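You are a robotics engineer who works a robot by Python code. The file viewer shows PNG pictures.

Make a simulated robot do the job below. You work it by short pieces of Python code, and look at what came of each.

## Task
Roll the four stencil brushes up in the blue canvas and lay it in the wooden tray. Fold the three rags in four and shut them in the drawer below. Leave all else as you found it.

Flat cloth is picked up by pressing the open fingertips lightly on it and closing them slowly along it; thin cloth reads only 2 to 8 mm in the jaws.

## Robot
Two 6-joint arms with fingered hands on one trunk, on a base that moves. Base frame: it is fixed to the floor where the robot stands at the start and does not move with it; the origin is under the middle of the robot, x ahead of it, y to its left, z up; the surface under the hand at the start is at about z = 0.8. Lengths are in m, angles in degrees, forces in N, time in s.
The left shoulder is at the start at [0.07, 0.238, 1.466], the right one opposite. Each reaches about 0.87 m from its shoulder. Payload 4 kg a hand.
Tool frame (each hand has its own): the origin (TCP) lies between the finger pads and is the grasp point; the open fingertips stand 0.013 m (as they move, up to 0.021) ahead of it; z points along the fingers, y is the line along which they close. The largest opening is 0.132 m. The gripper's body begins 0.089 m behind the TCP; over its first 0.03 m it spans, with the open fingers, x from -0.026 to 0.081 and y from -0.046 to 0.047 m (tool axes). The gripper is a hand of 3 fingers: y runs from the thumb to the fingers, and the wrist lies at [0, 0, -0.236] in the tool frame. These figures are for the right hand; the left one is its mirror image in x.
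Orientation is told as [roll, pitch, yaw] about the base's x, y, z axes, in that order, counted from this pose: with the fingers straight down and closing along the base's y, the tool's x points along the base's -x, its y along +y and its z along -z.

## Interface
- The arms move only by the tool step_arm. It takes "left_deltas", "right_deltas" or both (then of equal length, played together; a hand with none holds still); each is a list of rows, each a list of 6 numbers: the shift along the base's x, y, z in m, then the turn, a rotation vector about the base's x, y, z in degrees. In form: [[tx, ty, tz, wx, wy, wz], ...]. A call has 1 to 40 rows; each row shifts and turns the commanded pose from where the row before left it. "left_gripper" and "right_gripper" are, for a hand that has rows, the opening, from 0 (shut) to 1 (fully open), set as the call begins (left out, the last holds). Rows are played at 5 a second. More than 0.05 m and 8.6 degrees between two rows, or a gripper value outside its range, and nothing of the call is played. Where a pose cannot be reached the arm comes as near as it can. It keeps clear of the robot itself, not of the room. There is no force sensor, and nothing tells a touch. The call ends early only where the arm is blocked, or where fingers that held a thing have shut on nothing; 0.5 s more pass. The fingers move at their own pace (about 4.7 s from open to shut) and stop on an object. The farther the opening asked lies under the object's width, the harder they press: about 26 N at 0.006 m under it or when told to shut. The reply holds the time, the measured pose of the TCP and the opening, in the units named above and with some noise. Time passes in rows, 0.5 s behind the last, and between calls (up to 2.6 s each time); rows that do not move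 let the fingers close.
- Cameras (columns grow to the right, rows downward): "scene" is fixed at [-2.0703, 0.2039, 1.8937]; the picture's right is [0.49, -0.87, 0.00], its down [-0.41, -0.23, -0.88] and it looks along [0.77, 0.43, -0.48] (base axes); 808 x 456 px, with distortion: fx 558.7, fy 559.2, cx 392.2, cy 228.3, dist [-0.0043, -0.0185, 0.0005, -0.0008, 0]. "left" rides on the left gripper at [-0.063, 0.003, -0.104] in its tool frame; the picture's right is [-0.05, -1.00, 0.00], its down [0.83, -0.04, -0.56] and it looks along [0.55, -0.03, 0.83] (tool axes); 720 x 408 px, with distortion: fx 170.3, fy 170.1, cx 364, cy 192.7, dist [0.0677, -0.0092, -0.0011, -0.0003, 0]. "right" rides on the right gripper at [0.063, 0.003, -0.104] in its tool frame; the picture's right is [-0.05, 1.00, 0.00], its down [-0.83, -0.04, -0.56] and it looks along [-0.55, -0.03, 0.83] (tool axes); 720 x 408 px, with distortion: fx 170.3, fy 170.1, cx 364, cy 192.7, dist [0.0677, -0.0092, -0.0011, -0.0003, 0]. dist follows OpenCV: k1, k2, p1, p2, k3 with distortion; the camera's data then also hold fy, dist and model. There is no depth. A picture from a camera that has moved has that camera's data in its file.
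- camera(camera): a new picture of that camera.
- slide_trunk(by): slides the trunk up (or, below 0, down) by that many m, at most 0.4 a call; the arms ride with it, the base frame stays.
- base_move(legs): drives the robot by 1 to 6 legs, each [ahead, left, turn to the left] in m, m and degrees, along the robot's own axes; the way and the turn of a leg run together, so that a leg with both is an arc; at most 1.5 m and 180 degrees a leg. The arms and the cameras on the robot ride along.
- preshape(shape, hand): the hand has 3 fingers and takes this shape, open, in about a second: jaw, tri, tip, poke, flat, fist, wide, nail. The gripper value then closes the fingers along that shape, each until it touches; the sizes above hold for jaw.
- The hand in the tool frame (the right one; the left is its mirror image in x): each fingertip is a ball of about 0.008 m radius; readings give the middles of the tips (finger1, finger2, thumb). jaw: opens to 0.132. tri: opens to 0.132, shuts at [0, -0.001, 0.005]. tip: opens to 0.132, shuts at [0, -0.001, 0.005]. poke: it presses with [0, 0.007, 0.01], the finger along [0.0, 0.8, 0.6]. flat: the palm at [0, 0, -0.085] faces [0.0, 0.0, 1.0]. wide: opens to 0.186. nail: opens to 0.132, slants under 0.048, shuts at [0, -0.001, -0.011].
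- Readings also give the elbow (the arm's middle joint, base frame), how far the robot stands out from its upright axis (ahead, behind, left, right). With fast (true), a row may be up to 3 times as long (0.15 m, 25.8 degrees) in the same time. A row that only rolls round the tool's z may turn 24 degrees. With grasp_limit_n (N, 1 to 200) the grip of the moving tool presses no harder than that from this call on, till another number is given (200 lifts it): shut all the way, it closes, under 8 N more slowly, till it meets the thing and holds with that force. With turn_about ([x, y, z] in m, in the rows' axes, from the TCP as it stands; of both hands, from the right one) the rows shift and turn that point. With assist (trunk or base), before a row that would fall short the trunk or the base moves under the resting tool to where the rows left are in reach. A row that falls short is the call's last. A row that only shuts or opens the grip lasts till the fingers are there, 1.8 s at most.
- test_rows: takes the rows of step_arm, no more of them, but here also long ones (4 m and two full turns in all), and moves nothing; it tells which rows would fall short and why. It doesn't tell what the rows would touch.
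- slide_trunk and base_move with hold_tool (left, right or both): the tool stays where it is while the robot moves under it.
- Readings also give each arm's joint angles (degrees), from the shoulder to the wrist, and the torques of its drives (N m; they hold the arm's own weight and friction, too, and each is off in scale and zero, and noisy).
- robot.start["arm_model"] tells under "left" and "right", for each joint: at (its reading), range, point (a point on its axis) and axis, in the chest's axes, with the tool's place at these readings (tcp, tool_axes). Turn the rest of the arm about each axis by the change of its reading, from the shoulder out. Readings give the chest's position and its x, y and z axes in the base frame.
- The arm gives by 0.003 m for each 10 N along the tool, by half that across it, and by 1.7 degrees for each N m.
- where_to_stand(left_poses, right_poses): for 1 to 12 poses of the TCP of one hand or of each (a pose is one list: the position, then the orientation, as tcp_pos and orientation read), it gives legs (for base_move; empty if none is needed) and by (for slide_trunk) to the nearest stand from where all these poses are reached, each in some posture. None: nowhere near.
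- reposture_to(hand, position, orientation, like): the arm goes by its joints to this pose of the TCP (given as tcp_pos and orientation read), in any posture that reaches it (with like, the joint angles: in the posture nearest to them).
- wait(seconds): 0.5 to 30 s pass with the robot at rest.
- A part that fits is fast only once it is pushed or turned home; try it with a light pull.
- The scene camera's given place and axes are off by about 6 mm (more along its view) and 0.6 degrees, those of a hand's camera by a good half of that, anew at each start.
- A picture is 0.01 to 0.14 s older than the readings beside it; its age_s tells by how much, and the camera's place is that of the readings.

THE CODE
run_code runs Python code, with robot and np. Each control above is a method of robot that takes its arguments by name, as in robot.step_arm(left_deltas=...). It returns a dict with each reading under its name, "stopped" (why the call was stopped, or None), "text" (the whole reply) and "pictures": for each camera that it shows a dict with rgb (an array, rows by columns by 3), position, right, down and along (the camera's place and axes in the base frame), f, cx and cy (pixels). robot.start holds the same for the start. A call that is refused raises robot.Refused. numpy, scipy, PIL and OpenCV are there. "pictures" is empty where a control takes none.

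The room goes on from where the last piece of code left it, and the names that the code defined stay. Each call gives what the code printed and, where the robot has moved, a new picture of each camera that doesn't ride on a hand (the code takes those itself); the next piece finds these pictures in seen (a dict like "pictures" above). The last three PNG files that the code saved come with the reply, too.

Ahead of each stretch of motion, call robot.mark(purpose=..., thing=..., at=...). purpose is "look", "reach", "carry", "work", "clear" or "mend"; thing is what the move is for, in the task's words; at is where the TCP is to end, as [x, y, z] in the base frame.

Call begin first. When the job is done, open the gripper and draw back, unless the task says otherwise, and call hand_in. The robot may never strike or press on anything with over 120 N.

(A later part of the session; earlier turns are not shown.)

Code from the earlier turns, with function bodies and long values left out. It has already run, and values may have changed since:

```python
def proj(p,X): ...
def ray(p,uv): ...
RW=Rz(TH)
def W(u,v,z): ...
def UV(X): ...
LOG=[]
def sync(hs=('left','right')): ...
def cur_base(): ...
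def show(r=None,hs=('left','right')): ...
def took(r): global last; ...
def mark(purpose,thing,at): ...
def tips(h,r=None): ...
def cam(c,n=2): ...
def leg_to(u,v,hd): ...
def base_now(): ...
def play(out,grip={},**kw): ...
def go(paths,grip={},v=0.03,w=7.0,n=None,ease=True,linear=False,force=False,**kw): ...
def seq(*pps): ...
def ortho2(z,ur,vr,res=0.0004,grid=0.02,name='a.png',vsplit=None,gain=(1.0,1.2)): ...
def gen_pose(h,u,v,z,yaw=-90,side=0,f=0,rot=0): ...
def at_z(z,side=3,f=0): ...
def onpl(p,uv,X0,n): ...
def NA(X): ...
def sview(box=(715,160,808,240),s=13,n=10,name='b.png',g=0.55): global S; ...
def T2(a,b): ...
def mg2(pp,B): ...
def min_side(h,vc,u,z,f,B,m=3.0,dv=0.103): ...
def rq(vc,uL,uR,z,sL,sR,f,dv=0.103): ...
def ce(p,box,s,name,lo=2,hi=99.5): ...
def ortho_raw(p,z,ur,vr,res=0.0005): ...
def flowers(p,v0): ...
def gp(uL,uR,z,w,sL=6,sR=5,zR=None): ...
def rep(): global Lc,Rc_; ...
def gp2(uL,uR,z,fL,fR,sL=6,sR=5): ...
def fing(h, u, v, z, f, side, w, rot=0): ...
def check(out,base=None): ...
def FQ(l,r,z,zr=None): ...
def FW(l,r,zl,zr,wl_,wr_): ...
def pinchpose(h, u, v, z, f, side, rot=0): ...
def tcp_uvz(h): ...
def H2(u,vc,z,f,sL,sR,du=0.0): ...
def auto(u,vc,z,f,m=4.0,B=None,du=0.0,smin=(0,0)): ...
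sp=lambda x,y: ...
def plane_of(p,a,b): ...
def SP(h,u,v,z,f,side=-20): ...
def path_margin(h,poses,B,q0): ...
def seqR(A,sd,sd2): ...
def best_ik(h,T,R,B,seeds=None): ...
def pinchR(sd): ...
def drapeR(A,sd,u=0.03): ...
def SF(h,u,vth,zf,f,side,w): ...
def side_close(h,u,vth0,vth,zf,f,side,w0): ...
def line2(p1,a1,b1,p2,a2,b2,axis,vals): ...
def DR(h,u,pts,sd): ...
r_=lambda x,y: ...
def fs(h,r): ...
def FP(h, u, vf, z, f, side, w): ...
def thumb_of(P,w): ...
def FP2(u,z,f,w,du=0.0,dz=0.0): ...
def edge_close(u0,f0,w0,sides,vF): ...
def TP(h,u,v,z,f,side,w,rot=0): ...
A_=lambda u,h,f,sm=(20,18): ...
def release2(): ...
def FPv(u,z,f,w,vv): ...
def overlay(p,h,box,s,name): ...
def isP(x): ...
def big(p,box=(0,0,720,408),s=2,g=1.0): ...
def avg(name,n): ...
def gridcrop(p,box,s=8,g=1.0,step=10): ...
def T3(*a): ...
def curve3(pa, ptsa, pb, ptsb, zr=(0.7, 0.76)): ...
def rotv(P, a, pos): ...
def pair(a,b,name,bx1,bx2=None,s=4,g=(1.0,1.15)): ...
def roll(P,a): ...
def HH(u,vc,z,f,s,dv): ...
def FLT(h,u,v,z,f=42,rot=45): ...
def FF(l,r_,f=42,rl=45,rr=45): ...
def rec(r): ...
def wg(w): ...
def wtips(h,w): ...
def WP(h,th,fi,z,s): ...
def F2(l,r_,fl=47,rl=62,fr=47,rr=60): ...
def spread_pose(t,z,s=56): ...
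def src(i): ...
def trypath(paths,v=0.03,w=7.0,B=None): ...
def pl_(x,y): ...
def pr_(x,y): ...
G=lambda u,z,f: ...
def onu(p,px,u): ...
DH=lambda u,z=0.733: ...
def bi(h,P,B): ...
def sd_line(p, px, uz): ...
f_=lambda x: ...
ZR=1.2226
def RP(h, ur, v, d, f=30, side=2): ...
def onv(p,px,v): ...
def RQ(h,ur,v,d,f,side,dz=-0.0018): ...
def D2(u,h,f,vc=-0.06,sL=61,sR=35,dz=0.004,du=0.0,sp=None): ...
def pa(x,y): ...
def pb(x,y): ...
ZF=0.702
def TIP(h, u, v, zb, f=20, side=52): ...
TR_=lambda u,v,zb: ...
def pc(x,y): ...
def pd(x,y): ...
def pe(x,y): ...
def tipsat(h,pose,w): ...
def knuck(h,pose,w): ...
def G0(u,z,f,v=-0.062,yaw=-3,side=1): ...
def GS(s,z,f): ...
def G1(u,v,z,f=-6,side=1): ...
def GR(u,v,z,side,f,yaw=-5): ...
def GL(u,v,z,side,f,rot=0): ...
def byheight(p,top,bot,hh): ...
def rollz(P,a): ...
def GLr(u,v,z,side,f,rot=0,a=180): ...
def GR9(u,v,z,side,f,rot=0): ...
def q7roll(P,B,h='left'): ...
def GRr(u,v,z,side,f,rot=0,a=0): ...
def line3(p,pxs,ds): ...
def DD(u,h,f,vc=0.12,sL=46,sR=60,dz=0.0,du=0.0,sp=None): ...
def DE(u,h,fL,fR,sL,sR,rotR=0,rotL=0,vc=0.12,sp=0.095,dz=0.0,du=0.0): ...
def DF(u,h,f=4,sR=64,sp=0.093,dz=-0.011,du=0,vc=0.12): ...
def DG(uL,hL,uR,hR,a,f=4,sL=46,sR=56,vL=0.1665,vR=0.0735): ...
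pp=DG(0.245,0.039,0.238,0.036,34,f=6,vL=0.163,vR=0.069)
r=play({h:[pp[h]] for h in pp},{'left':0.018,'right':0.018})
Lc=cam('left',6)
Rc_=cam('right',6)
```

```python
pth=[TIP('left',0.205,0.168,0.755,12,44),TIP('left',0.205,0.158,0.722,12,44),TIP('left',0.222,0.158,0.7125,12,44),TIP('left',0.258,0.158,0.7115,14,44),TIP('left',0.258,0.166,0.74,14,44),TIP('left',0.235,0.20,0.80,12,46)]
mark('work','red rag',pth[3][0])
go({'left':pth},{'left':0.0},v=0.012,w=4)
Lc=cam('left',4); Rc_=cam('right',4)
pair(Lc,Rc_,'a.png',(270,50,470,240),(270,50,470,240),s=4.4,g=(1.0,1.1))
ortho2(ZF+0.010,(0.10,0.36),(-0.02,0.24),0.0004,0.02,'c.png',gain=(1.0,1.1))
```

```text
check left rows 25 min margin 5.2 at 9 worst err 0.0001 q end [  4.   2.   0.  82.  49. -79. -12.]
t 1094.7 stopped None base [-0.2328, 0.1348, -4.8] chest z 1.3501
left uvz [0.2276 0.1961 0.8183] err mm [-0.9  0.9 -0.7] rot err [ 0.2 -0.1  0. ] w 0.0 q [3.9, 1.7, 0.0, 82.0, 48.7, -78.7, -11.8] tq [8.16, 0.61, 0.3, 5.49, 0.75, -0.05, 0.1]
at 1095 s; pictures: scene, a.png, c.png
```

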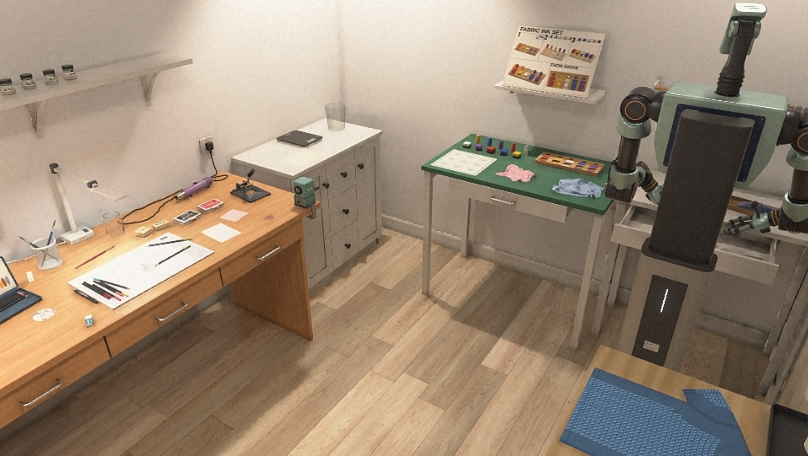

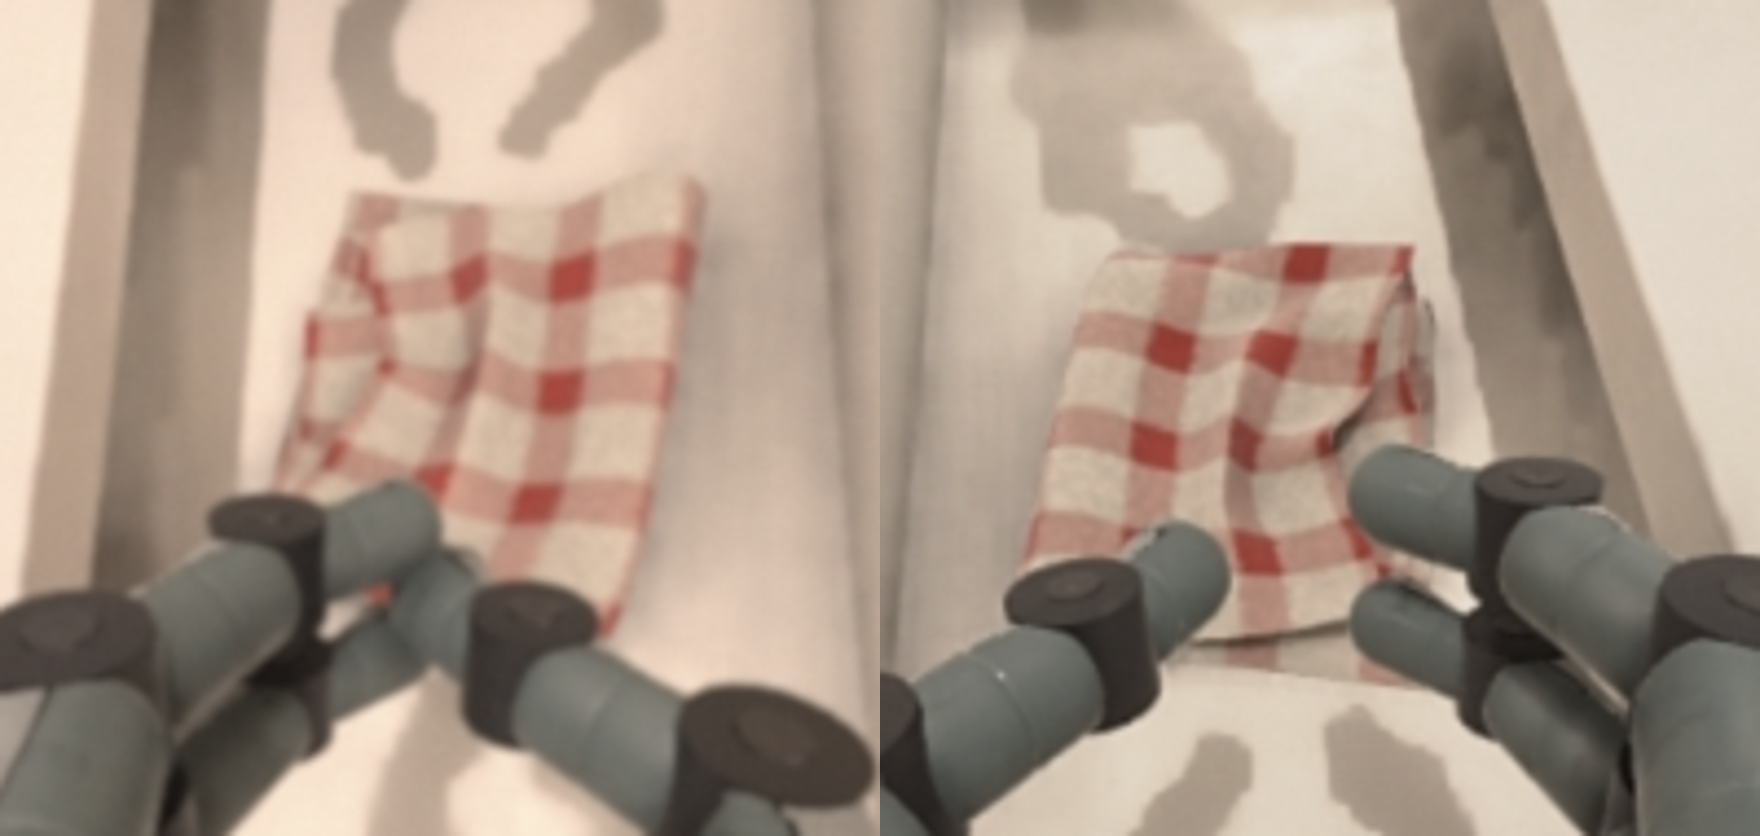

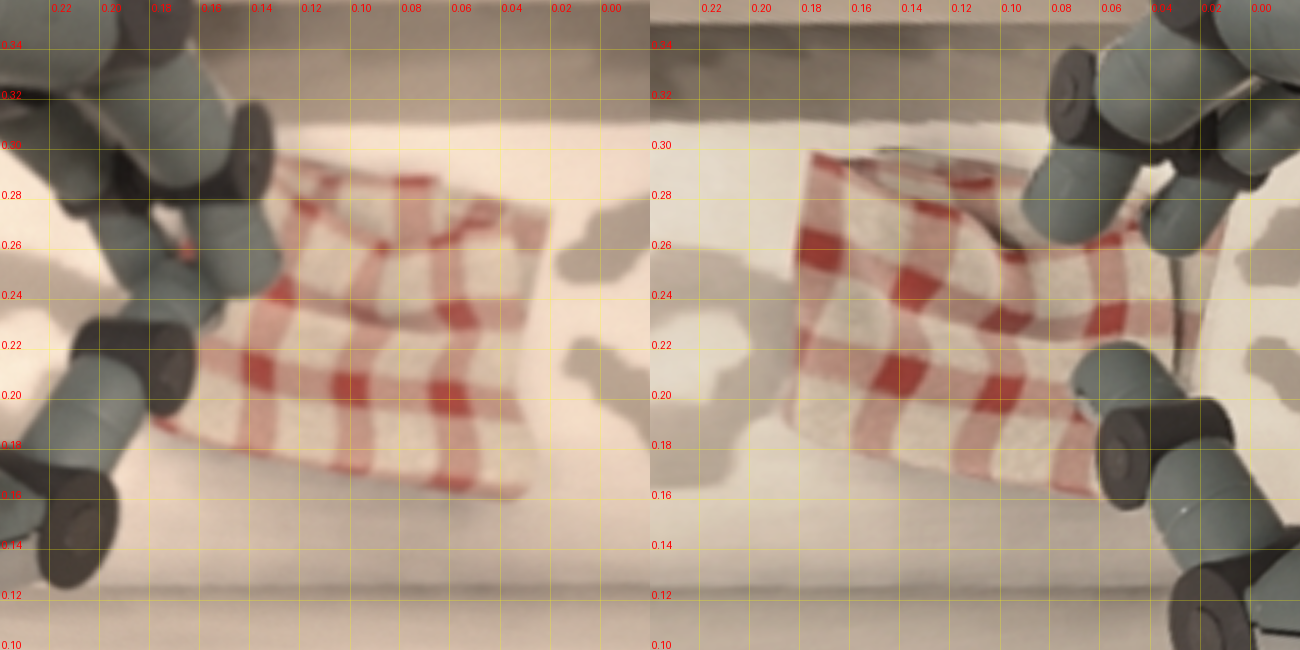

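```python
idx=[i for i in range(1,470) if src(i) and 'RQ(' in src(i)]
print(idx)
i0=[i for i in range(1,470) if src(i) and '0.4885' in src(i)]; print(i0)
```

```text
[350, 448]
[356, 399, 448]
at 1095 s; pictures: none, as the robot has not moved
```

```python
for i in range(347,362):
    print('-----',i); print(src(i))
for L in LOG:
    if 780<L['t']<860 and 'robot x, y, heading' in L: pass
seenb=None
for L in LOG:
    if L['t']>740 and L['t']<900:
        b=(tuple(np.round(L['robot x, y, heading'],2)),round(L['chest position'][2],2))
        if b!=seenb: print(L['t'],np.round(UV(np.array([b[0][0],b[0][1],0])),3),b); seenb=b
```

```text
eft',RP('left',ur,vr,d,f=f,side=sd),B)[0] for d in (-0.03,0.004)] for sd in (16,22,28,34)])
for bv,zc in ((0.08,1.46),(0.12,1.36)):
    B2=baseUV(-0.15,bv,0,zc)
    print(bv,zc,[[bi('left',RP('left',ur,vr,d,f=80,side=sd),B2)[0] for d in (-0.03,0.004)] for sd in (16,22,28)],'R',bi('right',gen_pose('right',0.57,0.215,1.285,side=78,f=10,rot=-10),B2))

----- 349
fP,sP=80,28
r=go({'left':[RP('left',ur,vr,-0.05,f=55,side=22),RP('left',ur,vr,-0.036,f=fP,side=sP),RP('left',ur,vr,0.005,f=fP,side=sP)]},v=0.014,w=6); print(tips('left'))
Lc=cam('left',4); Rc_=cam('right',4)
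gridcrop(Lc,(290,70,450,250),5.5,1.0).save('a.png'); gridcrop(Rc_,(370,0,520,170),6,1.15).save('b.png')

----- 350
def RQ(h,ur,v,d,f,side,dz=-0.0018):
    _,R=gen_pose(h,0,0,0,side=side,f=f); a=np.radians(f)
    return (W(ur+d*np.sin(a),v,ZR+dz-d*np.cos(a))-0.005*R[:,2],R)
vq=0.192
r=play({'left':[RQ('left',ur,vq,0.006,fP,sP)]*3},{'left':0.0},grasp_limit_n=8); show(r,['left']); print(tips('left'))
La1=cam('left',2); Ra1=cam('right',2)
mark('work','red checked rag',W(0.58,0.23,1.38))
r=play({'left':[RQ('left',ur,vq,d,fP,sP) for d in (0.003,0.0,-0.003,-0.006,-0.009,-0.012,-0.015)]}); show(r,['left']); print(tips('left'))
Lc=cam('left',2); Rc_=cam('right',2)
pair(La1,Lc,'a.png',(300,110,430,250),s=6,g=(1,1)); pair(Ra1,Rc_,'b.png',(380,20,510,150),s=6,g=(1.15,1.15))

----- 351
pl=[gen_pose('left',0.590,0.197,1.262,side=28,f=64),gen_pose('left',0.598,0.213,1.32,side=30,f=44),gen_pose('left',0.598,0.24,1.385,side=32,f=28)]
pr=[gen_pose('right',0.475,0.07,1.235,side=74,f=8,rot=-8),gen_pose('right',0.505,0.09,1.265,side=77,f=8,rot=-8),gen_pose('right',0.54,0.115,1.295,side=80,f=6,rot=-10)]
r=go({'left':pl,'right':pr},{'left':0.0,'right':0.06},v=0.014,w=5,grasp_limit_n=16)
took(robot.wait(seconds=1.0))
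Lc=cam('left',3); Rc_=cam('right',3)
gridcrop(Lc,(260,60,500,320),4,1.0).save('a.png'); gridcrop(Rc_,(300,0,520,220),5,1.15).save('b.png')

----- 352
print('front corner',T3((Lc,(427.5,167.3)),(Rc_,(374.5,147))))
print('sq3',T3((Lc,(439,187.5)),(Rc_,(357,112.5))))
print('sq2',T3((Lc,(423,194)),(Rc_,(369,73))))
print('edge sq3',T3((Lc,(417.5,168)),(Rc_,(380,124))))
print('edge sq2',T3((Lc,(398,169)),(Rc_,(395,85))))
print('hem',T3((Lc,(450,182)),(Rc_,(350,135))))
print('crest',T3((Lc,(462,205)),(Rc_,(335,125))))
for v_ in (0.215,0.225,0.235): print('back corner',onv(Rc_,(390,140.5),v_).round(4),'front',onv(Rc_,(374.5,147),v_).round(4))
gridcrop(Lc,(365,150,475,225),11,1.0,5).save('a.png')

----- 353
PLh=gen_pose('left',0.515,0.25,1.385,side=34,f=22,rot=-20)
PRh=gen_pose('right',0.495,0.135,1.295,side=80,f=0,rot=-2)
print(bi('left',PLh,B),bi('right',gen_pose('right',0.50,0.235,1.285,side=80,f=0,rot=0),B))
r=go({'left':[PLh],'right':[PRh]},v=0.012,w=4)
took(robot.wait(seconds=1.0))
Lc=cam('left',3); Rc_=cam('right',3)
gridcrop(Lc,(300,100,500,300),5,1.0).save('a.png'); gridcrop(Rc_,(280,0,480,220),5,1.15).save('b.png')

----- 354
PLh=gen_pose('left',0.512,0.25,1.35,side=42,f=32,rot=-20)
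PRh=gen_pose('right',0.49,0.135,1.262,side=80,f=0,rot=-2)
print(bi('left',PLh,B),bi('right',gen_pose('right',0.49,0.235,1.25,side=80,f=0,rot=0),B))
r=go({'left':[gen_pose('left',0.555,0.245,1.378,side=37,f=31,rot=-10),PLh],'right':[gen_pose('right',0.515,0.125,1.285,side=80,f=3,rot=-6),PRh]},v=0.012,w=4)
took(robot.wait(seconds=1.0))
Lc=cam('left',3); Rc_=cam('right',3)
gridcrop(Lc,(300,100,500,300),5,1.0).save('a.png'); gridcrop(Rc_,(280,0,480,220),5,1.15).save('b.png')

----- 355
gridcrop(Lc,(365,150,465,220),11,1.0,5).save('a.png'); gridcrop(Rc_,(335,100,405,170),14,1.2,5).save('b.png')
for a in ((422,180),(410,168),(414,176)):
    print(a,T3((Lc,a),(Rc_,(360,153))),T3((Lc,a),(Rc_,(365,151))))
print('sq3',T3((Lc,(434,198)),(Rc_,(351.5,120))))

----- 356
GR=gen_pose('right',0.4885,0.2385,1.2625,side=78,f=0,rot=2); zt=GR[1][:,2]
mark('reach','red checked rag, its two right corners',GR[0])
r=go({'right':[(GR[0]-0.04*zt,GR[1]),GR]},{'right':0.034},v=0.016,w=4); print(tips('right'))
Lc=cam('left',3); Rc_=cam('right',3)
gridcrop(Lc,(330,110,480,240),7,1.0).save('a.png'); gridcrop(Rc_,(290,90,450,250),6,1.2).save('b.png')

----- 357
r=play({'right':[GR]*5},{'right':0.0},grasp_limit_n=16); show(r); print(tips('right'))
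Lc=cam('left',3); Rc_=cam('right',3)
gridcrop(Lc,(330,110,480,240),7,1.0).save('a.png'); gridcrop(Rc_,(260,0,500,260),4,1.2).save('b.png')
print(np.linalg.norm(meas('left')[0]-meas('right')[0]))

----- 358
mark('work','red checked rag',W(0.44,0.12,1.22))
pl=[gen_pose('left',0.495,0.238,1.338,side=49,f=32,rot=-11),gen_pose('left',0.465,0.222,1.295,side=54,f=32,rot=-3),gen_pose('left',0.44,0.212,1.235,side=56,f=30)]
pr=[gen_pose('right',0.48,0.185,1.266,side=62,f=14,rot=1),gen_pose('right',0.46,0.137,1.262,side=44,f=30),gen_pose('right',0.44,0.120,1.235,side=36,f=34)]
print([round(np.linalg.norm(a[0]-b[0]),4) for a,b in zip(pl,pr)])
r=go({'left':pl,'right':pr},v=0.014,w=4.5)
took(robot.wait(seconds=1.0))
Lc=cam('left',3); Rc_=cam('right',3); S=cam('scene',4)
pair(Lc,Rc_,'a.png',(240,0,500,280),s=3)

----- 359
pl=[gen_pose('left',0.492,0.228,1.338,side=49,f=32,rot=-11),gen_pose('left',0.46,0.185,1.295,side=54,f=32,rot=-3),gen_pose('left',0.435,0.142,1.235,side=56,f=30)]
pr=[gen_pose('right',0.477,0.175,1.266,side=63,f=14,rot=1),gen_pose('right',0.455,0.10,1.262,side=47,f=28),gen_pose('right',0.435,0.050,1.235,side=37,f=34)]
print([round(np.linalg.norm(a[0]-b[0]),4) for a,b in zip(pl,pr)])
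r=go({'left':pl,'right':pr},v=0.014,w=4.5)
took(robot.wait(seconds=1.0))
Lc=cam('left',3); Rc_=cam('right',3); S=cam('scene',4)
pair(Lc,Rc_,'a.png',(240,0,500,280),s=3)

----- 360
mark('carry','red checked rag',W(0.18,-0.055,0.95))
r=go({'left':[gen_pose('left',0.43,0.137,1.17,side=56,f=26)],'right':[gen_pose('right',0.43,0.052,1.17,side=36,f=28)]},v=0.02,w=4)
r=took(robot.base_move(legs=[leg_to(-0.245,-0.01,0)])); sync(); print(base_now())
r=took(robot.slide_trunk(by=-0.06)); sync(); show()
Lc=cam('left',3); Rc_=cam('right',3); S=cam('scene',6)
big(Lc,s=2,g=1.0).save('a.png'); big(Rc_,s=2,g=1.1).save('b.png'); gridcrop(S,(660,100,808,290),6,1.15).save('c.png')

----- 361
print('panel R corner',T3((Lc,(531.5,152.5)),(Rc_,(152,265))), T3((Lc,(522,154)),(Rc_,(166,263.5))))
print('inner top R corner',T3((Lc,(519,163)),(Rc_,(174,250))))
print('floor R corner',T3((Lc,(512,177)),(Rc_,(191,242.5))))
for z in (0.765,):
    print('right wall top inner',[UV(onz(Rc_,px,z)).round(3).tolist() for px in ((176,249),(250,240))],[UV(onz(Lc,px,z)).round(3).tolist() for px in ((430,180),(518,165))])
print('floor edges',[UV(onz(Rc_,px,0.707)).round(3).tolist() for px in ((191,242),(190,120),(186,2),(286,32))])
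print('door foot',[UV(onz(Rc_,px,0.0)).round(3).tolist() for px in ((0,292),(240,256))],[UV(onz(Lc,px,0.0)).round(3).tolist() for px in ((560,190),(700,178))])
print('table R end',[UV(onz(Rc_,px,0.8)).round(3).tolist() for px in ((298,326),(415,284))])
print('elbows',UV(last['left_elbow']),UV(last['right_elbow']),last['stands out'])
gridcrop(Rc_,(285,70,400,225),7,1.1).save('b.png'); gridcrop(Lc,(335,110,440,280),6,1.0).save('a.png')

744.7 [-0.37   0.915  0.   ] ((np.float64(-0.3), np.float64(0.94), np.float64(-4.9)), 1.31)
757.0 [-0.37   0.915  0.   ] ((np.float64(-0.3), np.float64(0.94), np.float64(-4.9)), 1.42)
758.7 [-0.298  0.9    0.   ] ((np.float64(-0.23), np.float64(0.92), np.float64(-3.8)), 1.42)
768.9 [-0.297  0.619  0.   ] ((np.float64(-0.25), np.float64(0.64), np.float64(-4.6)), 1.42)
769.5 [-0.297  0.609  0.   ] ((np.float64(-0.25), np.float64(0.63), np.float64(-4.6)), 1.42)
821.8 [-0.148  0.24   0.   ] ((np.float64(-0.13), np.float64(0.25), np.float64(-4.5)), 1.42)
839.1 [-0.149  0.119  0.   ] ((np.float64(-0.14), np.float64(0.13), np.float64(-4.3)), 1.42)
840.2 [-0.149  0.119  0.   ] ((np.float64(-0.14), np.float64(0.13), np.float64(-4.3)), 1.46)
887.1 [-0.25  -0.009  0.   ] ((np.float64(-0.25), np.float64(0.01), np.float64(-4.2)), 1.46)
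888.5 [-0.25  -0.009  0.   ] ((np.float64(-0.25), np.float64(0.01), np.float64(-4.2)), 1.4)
at 1095 s; pictures: none, as the robot has not moved
```

```python
ur=0.6035
mark('reach','green rag',RQ('right',ur,0.147,0.006,48,24)[0])
go({'right':[GR9(0.245,-0.005,0.92,48,14),GR9(0.31,0.005,1.06,36,30),GR9(0.37,0.02,1.17,28,45)],'left':[GL(0.24,0.20,0.92,52,12),GL(0.30,0.20,1.02,62,10,4),GL(0.37,0.20,1.10,72,8,8)]},{'right':0.034,'left':0.04},v=0.035,w=7)
r=took(robot.slide_trunk(by=0.11)); sync()
r=took(robot.base_move(legs=[leg_to(-0.15,0.225,0)])); sync(); show(); print(base_now())
Lc=cam('left',5); Rc_=cam('right',5)
big(Lc,(120,0,560,330),3).save('a.png'); big(Rc_,(160,0,600,330),3,1.1).save('b.png')
```

```text
check right rows 14 min margin 6.4 at 13 worst err 0.0000 q end [ 29.  -9.   0. 114.  20. -98.  -0.]
check left rows 14 min margin 12.0 at 0 worst err 0.0001 q end [ 31.  10.   0.  78.  79. -88.  13.]
t 1098.0 stopped None base [-0.2328, 0.1348, -4.8] chest z 1.3501
right uvz [0.3699 0.0204 1.1703] err mm [-0.1  0.4  0.3] rot err [ 0.2 -0.1 -0.1] w 0.0356 q [28.8, -7.8, 0.0, 114.0, 21.1, -98.0, 0.7] tq [13.2, -1.98, -0.2, 5.42, 0.21, 0.79, -0.02]
left uvz [0.3693 0.201  1.0992] err mm [-0.7  1.  -0.8] rot err [ 0.1  0.2 -0.2] w 0.0398 q [31.6, 9.5, 0.0, 77.8, 78.8, -88.2, 12.7] tq [14.26, 2.6, 0.32, 5.69, 0.82, 0.3, 0.08]
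t 1101.9 stopped None base [-0.1324, 0.2373, -4.2] chest z 1.4593
left uvz [0.4627 0.3158 1.209 ] err mm [0. 0. 0.] rot err [0. 0. 0.] w 0.0398 q [31.6, 9.4, 0.0, 78.0, 78.7, -88.2, 12.9] tq [14.38, 2.59, 0.32, 5.69, 0.89, 0.23, 0.13]
right uvz [0.4648 0.1358 1.2797] err mm [0. 0. 0.] rot err [0. 0. 0.] w 0.0356 q [28.7, -7.9, 0.0, 114.2, 21.0, -98.1, 0.7] tq [13.01, -1.92, -0.22, 5.48, 0.29, 0.57, 0.08]
[-0.1498  0.2267  0.1   ]
at 1102 s; pictures: scene, a.png, b.png
```

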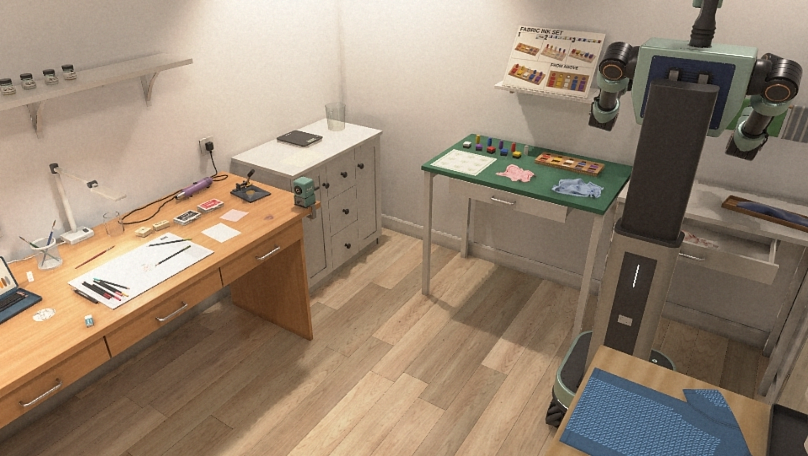

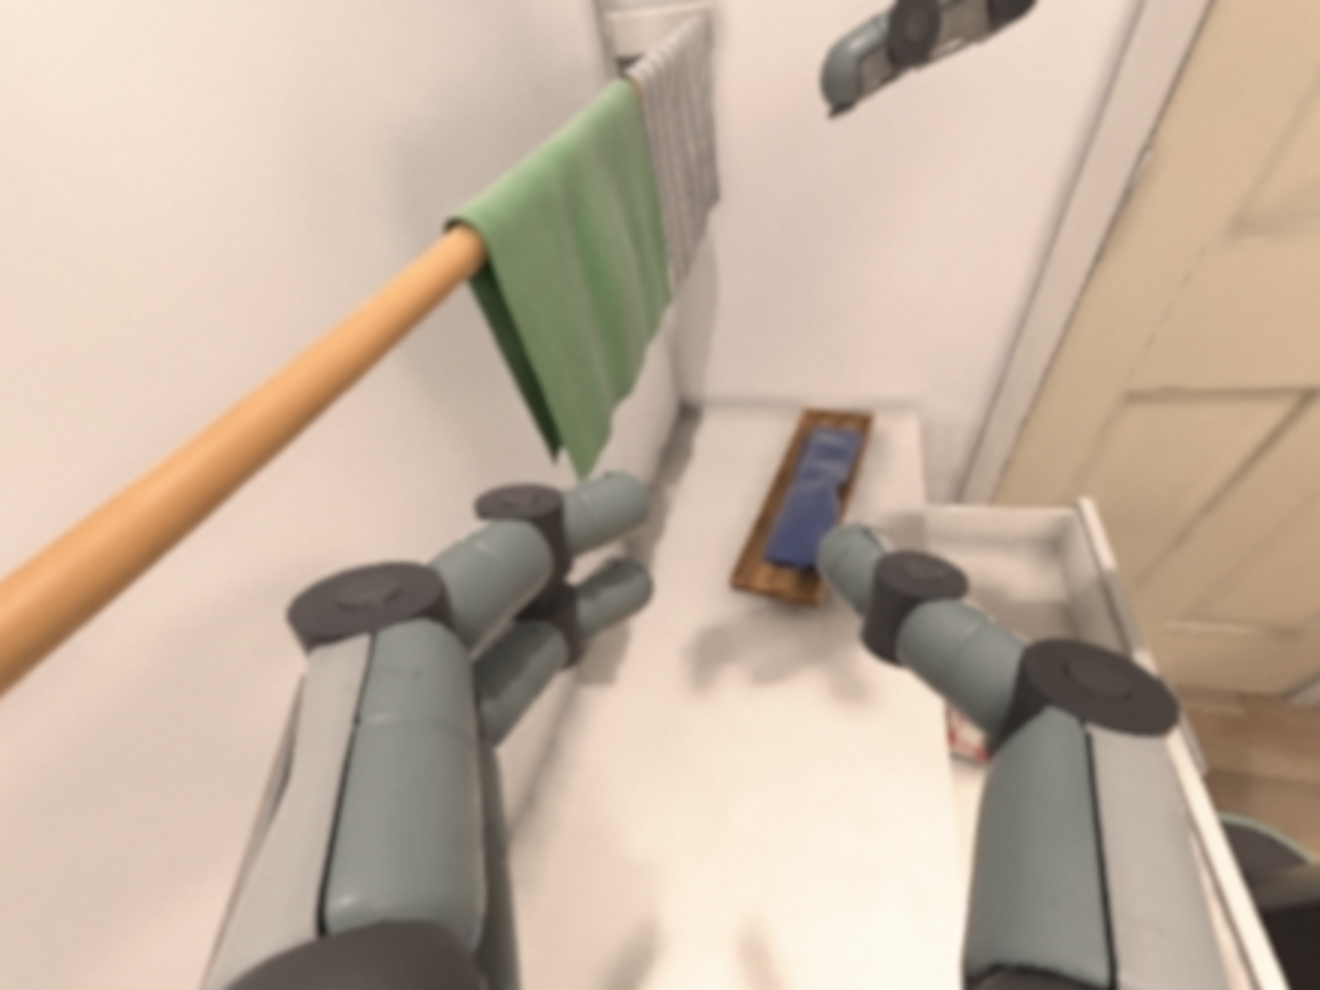

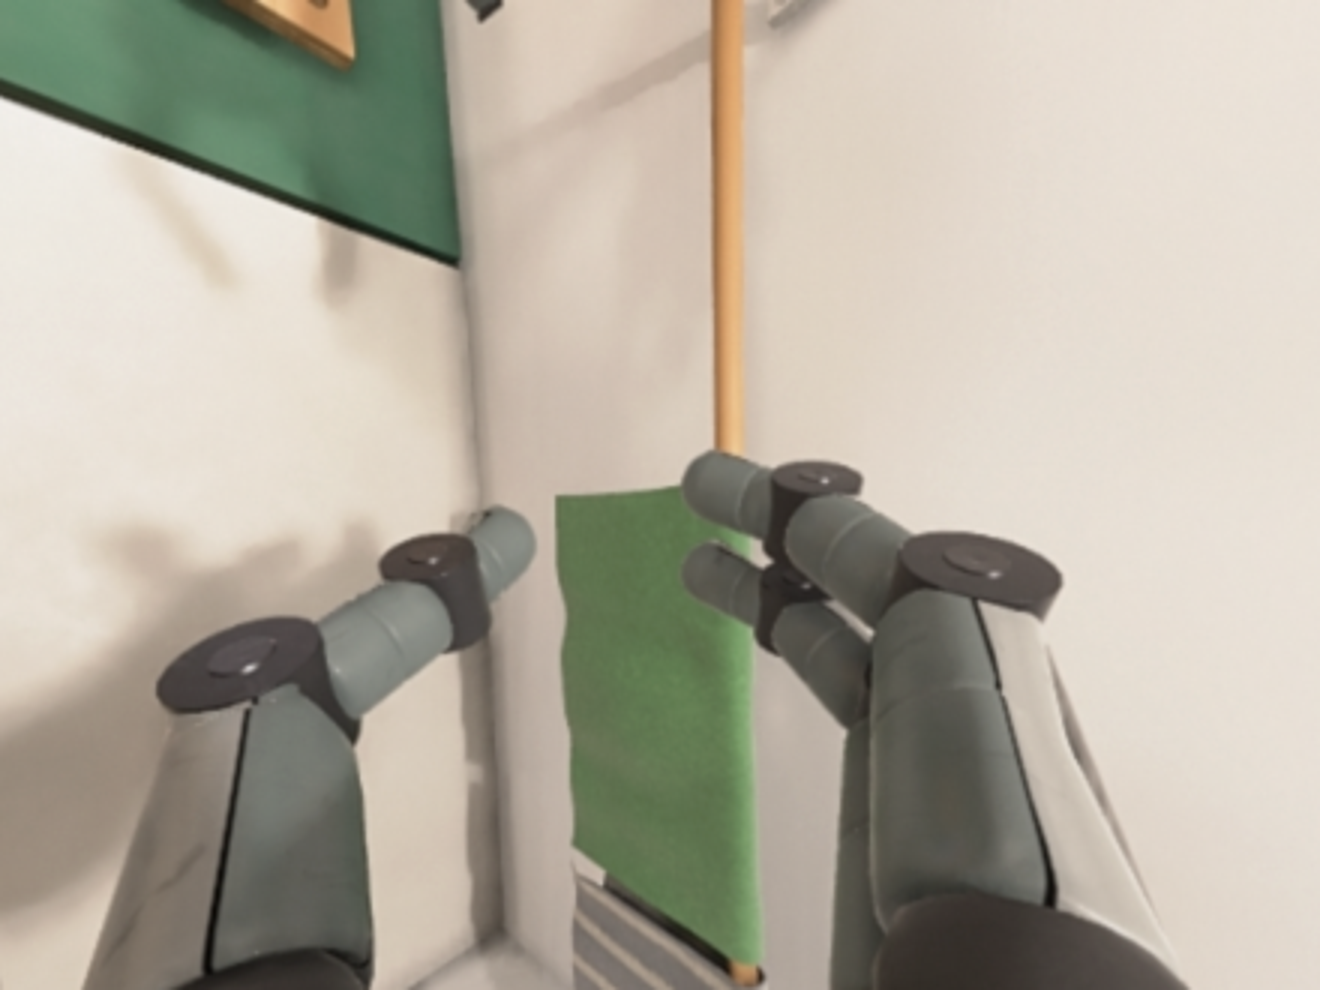

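```python
gridcrop(Lc,(255,55,345,175),9,1.0,10).save('a.png'); gridcrop(Rc_,(330,130,430,230),9,1.1,10).save('b.png')
F,e=T3((Lc,(315,161.5)),(Rc_,(345.3,165.2))); print('front corner',F,e)
print('rail',T3((Lc,(200,150)),(Rc_,(402.6,20))))
for u_ in (0.606,0.612): print('back corner',onu(Lc,(305.5,154),u_).round(4))
print('back corner on v',onv(Lc,(305.5,154),F[1]).round(4))
print('top end',onu(Lc,(273,73),ur).round(4),'rail pt',onu(Lc,(200,150),ur).round(4),onu(Rc_,(402.6,20),ur).round(4))
print('right end',onu(Rc_,(414,321),ur).round(4),onu(Rc_,(351.5,282),F[0]).round(4))
```

```text
front corner [0.5943 0.1641 1.0912] [[-0.3, -0.2], [-0.3, -0.0]]
rail (array([0.5733, 0.3153, 1.2379]), [[-6.5, -3.5], [-2.9, 1.3]])
back corner [0.606  0.1645 1.1083]
back corner [0.612  0.1562 1.1012]
back corner on v [0.6063 0.1641 1.1079]
top end [0.6035 0.1581 1.2292] rail pt [0.6035 0.2963 1.2188] [0.6035 0.3418 1.2218]
right end [ 0.6035 -0.0834  1.233 ] [ 0.5943 -0.0795  1.0942]
at 1102 s; pictures: a.png, b.png
```

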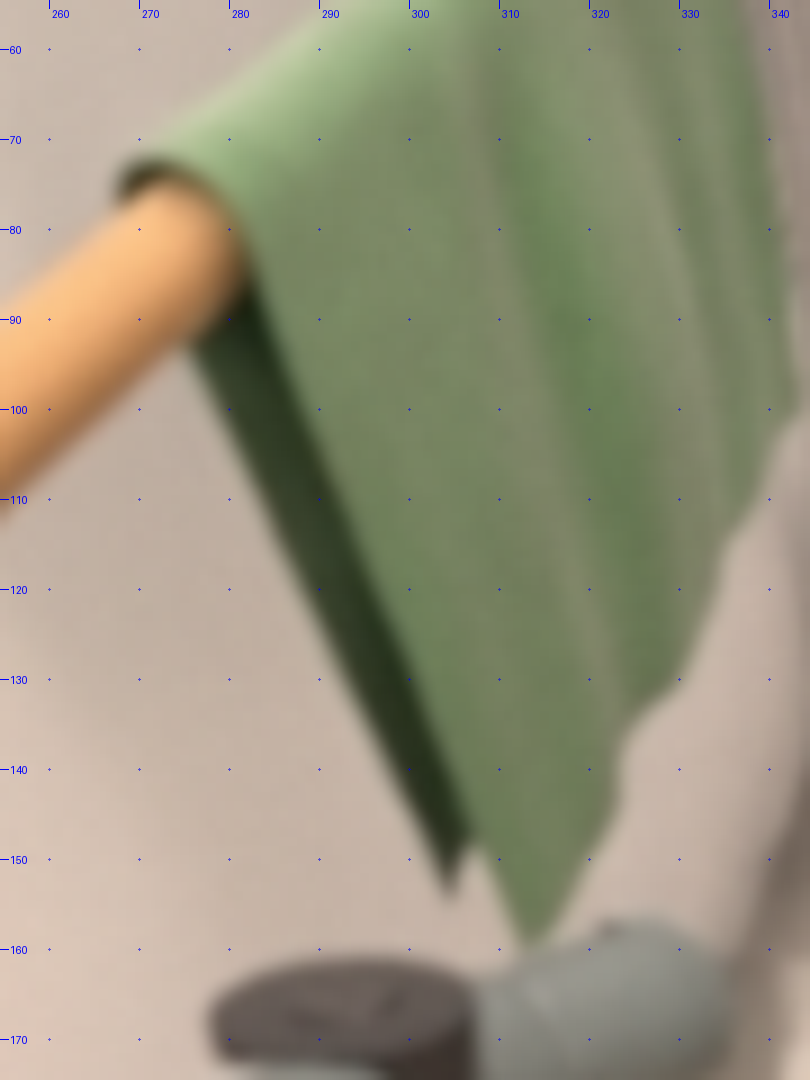

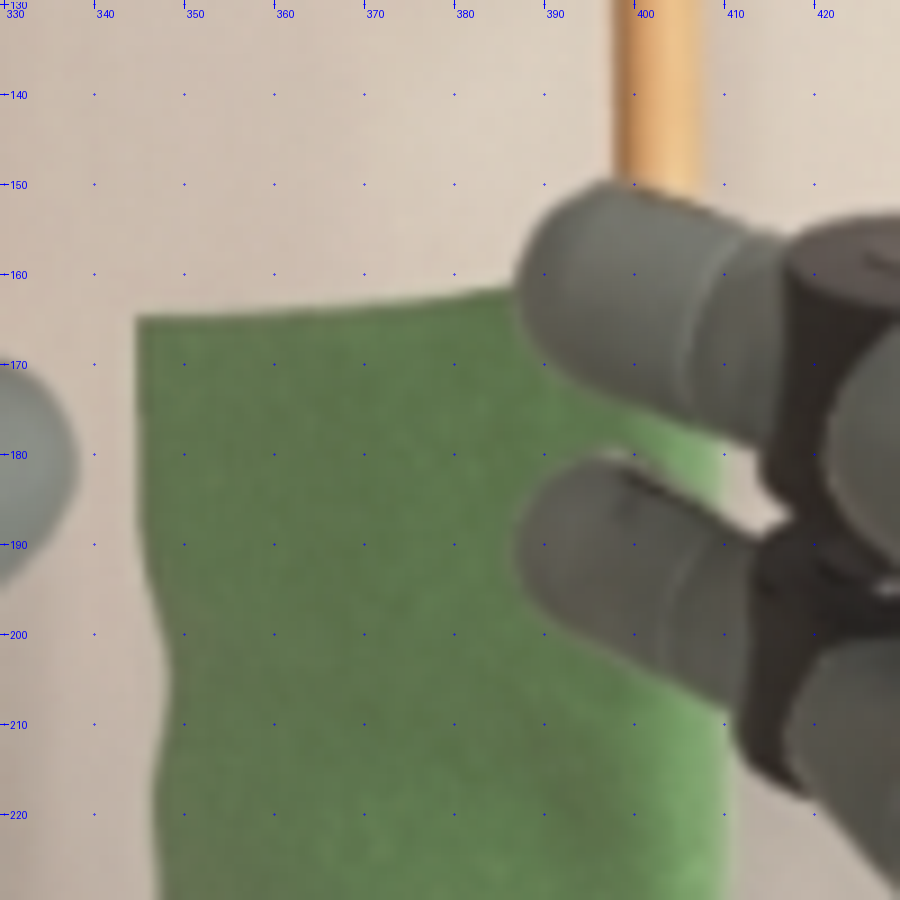

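```python
def railc(p,rows=None,cols=None):
    im=p['rgb'].astype(float); s=im[...,0]-im[...,2]; out=[]
    for (y,x0,x1) in rows or []:
        w=np.clip(s[y,x0:x1]-np.median(s[y,x0:x1])-12,0,30); out.append((x0+(w*np.arange(x1-x0)).sum()/w.sum(),y))
    return out
a=railc(Lc,[(200,100,175),(170,135,205),(140,170,240),(110,210,270)]); b=railc(Rc_,[(20,385,420),(60,385,420),(100,385,420),(140,385,420)])
print(np.round(a,1).tolist(),np.round(b,1).tolist())
def plane(p,pts):
    R=np.array([ray(p,x)/np.linalg.norm(ray(p,x)) for x in pts]); n=np.linalg.svd(R)[2][-1]; return UV(p['position']),RW.T@n
(c1,n1),(c2,n2)=plane(Lc,a),plane(Rc_,b)
for v in (0.16,0.25,0.35):
    A=np.array([[n1[0],n1[2]],[n2[0],n2[2]]]); rhs=np.array([n1@c1-n1[1]*v,n2@c2-n2[1]*v]); print(v,np.linalg.solve(A,rhs).round(4))
B=cur_base()
for sd in (16,20,24,28): print(sd,[bi('right',RQ('right',ur,0.143,d,48,sd),B) for d in (-0.036,0.006)])
```

```text
[[125.9, 200.0], [165.8, 170.0], [205.9, 140.0], [241.8, 110.0]] [[402.1, 20.0], [402.3, 60.0], [402.4, 100.0], [402.8, 140.0]]
0.16 [0.6095 1.2173]
0.25 [0.602  1.2222]
0.35 [0.5937 1.2276]
16 [(3.8, [38, -14, 0, 89, 2, -80, -3]), (6.6, [40, -12, 0, 79, 4, -72, -3])]
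20 [(6.6, [38, -11, 0, 89, 9, -80, -4]), (9.0, [41, -10, 0, 78, 11, -72, -5])]
24 [(9.4, [38, -9, 0, 88, 16, -79, -4]), (11.4, [41, -8, 0, 77, 17, -72, -7])]
28 [(12.0, [38, -6, 0, 87, 22, -79, -6]), (13.7, [41, -5, 0, 76, 24, -71, -9])]
at 1102 s; pictures: none, as the robot has not moved
```

```python
fP,sP,vq=48,20,0.144
go({'right':[RQ('right',ur,vq-0.004,-0.06,fP,22),RQ('right',ur,vq,-0.03,fP,sP)],'left':[GL(0.495,0.30,1.21,74,8,8),GL(0.51,0.29,1.21,75,8,8)]},v=0.02,w=5)
Lc=cam('left',3); Rc_=cam('right',3)
pair(Lc,Rc_,'a.png',(250,20,400,180),(290,80,440,240),s=6,g=(1.0,1.1))
print(tips('right'))
for t in tips('right'): pass
def px(p,X): return np.round(proj(p,W(*X)),1) if 'proj' in globals() else None
print([px(Rc_,(ur,v,ZR)) for v in (0.17,0.2,0.25)],[px(Lc,(ur,v,ZR)) for v in (0.17,0.2,0.25)])
print(railc(Rc_,[(y,330,400) for y in (110,80,40)]))
```

```text
check right rows 9 min margin 6.8 at 0 worst err 0.0001 q end [ 38. -11.   0.  88.   9. -78.  -4.]
check left rows 9 min margin 21.7 at 8 worst err 0.0001 q end [ 41.   6.   0.  59.  78. -86.   4.]
t 1104.2 stopped None base [-0.1325, 0.2372, -4.3] chest z 1.4593
right uvz [0.5773 0.1415 1.2442] err mm [-0.4 -0.8  0.2] rot err [ 0.   0.2 -0.1] w 0.0356 q [38.2, -11.0, 0.0, 88.4, 9.2, -79.1, -3.5] tq [16.31, -2.6, -0.16, 6.72, 0.25, 0.65, 0.05]
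left uvz [0.5096 0.289  1.2102] err mm [-0.4 -1.   0.2] rot err [ 0.1  0.  -0.1] w 0.0398 q [41.2, 5.3, 0.0, 60.3, 77.9, -86.1, 4.7] tq [16.45, 0.66, 0.33, 5.89, 0.83, 0.11, 0.13]
[[0.5941 0.1551 1.2621]
 [0.6004 0.1315 1.2567]
 [0.5622 0.1423 1.2224]]
[array([363.5, 141.2]), array([361.7, 101.5]), array([358. ,  20.5])] [array([299.5, 101.1]), array([288.5, 113. ]), array([263.7, 139.3])]
[(np.float64(360.59437751004015), 110), (np.float64(359.1760154738878), 80), (np.float64(357.1340579710145), 40)]
at 1104 s; pictures: scene, a.png
```

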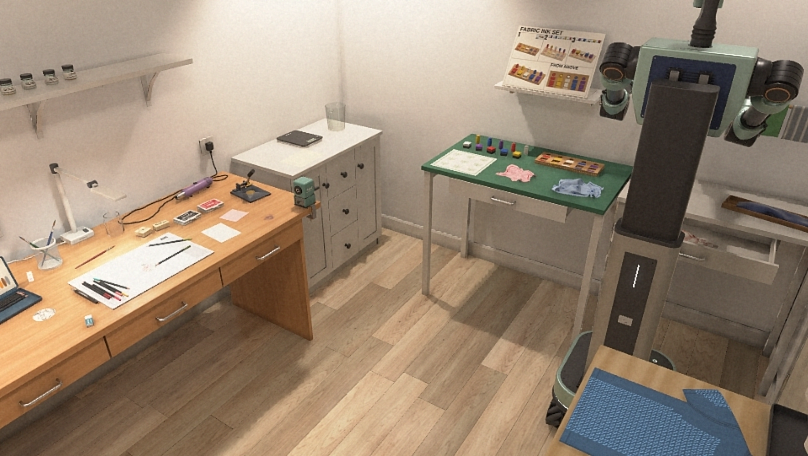

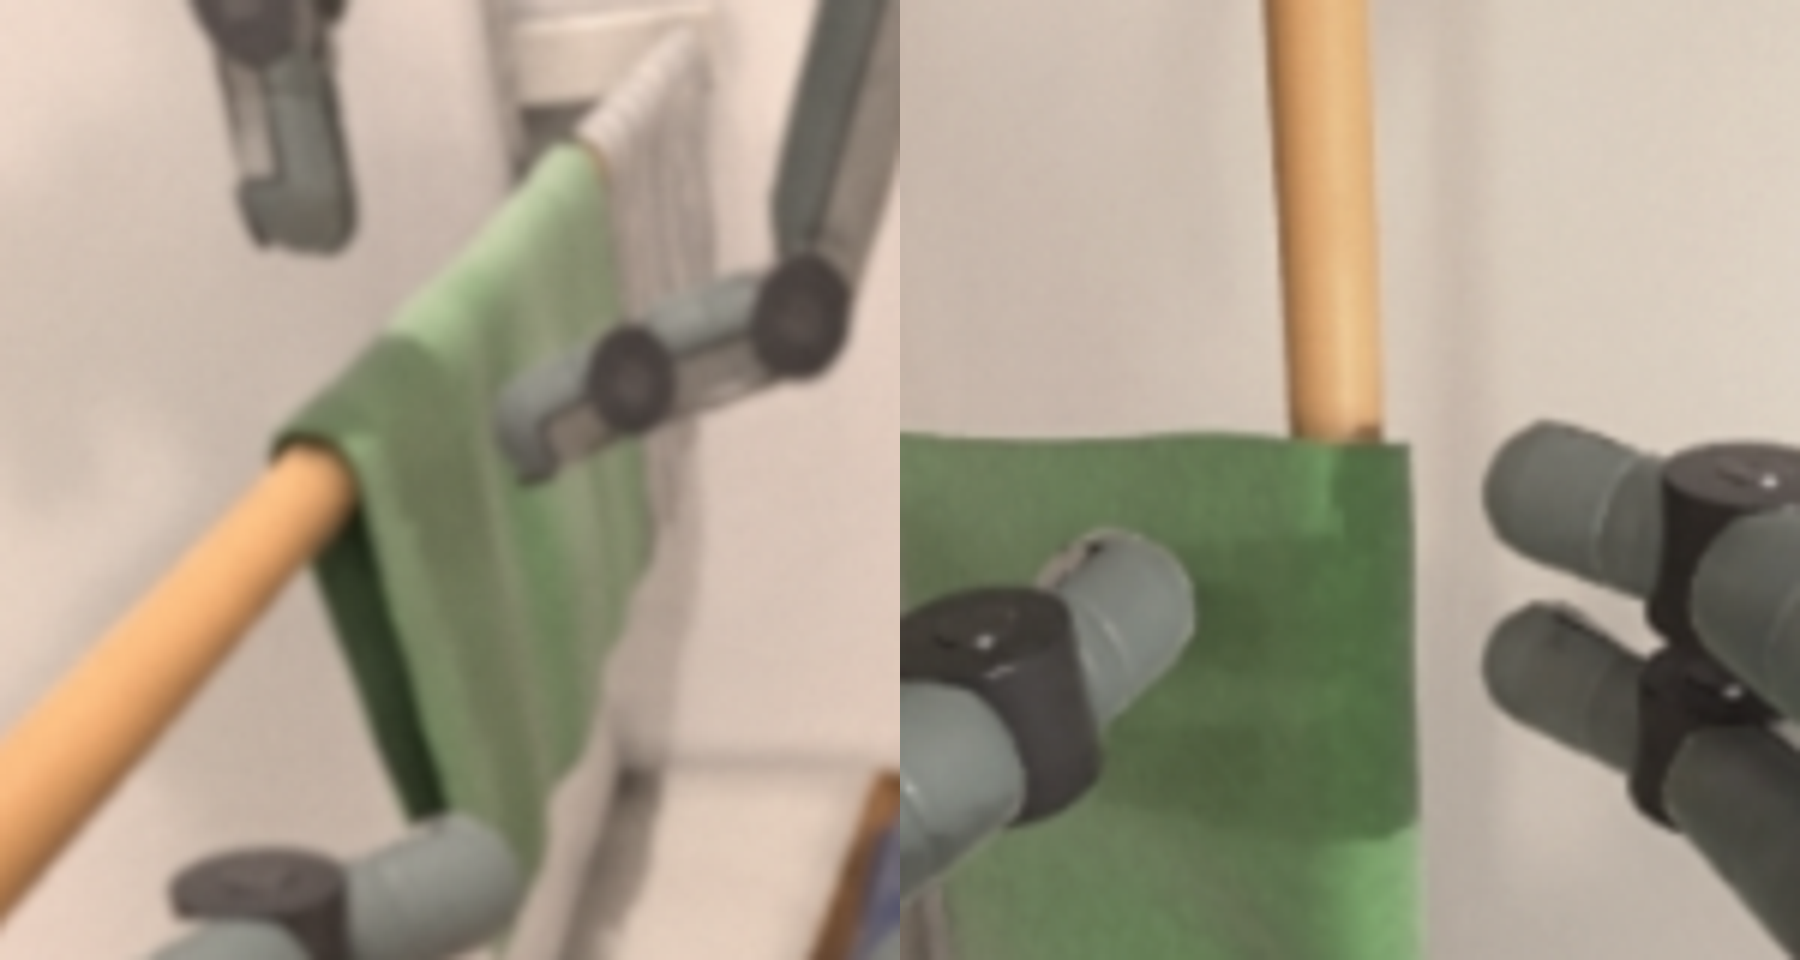

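```python
go({'right':[RQ('right',ur,vq,0.006,fP,sP)]},v=0.012,w=5)
r=play({'right':[RQ('right',ur,vq,0.006,fP,sP)]*3},{'right':0.0},grasp_limit_n=8); show(r,['right']); print(tips('right'))
La1=cam('left',2); Ra1=cam('right',2)
mark('work','green rag',W(0.512,0.10,1.35))
r=play({'right':[RQ('right',ur,vq,d,fP,sP) for d in (0.003,0.0,-0.003,-0.006,-0.009,-0.012,-0.015)]}); show(r,['right']); print(tips('right'))
Lc=cam('left',2); Rc_=cam('right',2)
pair(La1,Lc,'a.png',(260,40,380,180),s=6,g=(1,1)); pair(Ra1,Rc_,'b.png',(300,110,430,250),s=6,g=(1.15,1.15))
```

```text
check right rows 5 min margin 6.9 at 0 worst err 0.0000 q end [ 41. -10.   0.  78.  10. -72.  -5.]
t 1106.2 stopped None base [-0.1325, 0.2372, -4.3] chest z 1.4593
right uvz [0.6039 0.1411 1.2207] err mm [-0.5 -1.2  0.8] rot err [ 0.   0.2 -0.1] w 0.0356 q [40.5, -9.6, 0.0, 79.6, 10.8, -72.6, -4.4] tq [17.03, -1.46, -0.23, 6.81, 0.34, 0.61, 0.04]
t 1108.7 stopped None base [-0.1325, 0.2372, -4.3] chest z 1.4593
right uvz [0.6038 0.1411 1.2211] err mm [-0.6 -1.2  1.2] rot err [0.1 0.2 0. ] w 0.0076 q [40.5, -9.6, 0.0, 79.6, 10.9, -72.7, -4.3] tq [16.39, -2.06, -0.12, 6.22, 0.46, 0.36, 0.02]
[[0.6153 0.1538 1.232 ]
 [0.6191 0.1322 1.2221]
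 [0.5961 0.143  1.2061]]
t 1110.6 stopped None base [-0.1326, 0.2372, -4.3] chest z 1.4593
right uvz [0.5879 0.142  1.2358] err mm [-1.  -0.3  1.8] rot err [ 0.  -0.1  0. ] w 0.0059 q [39.0, -10.5, 0.0, 85.1, 9.8, -76.3, -4.0] tq [15.22, -2.24, -0.17, 5.75, 0.13, 0.29, 0.08]
[[0.5924 0.1539 1.2424]
 [0.5979 0.1328 1.2344]
 [0.5831 0.1424 1.2278]]
at 1111 s; pictures: scene, a.png, b.png
```

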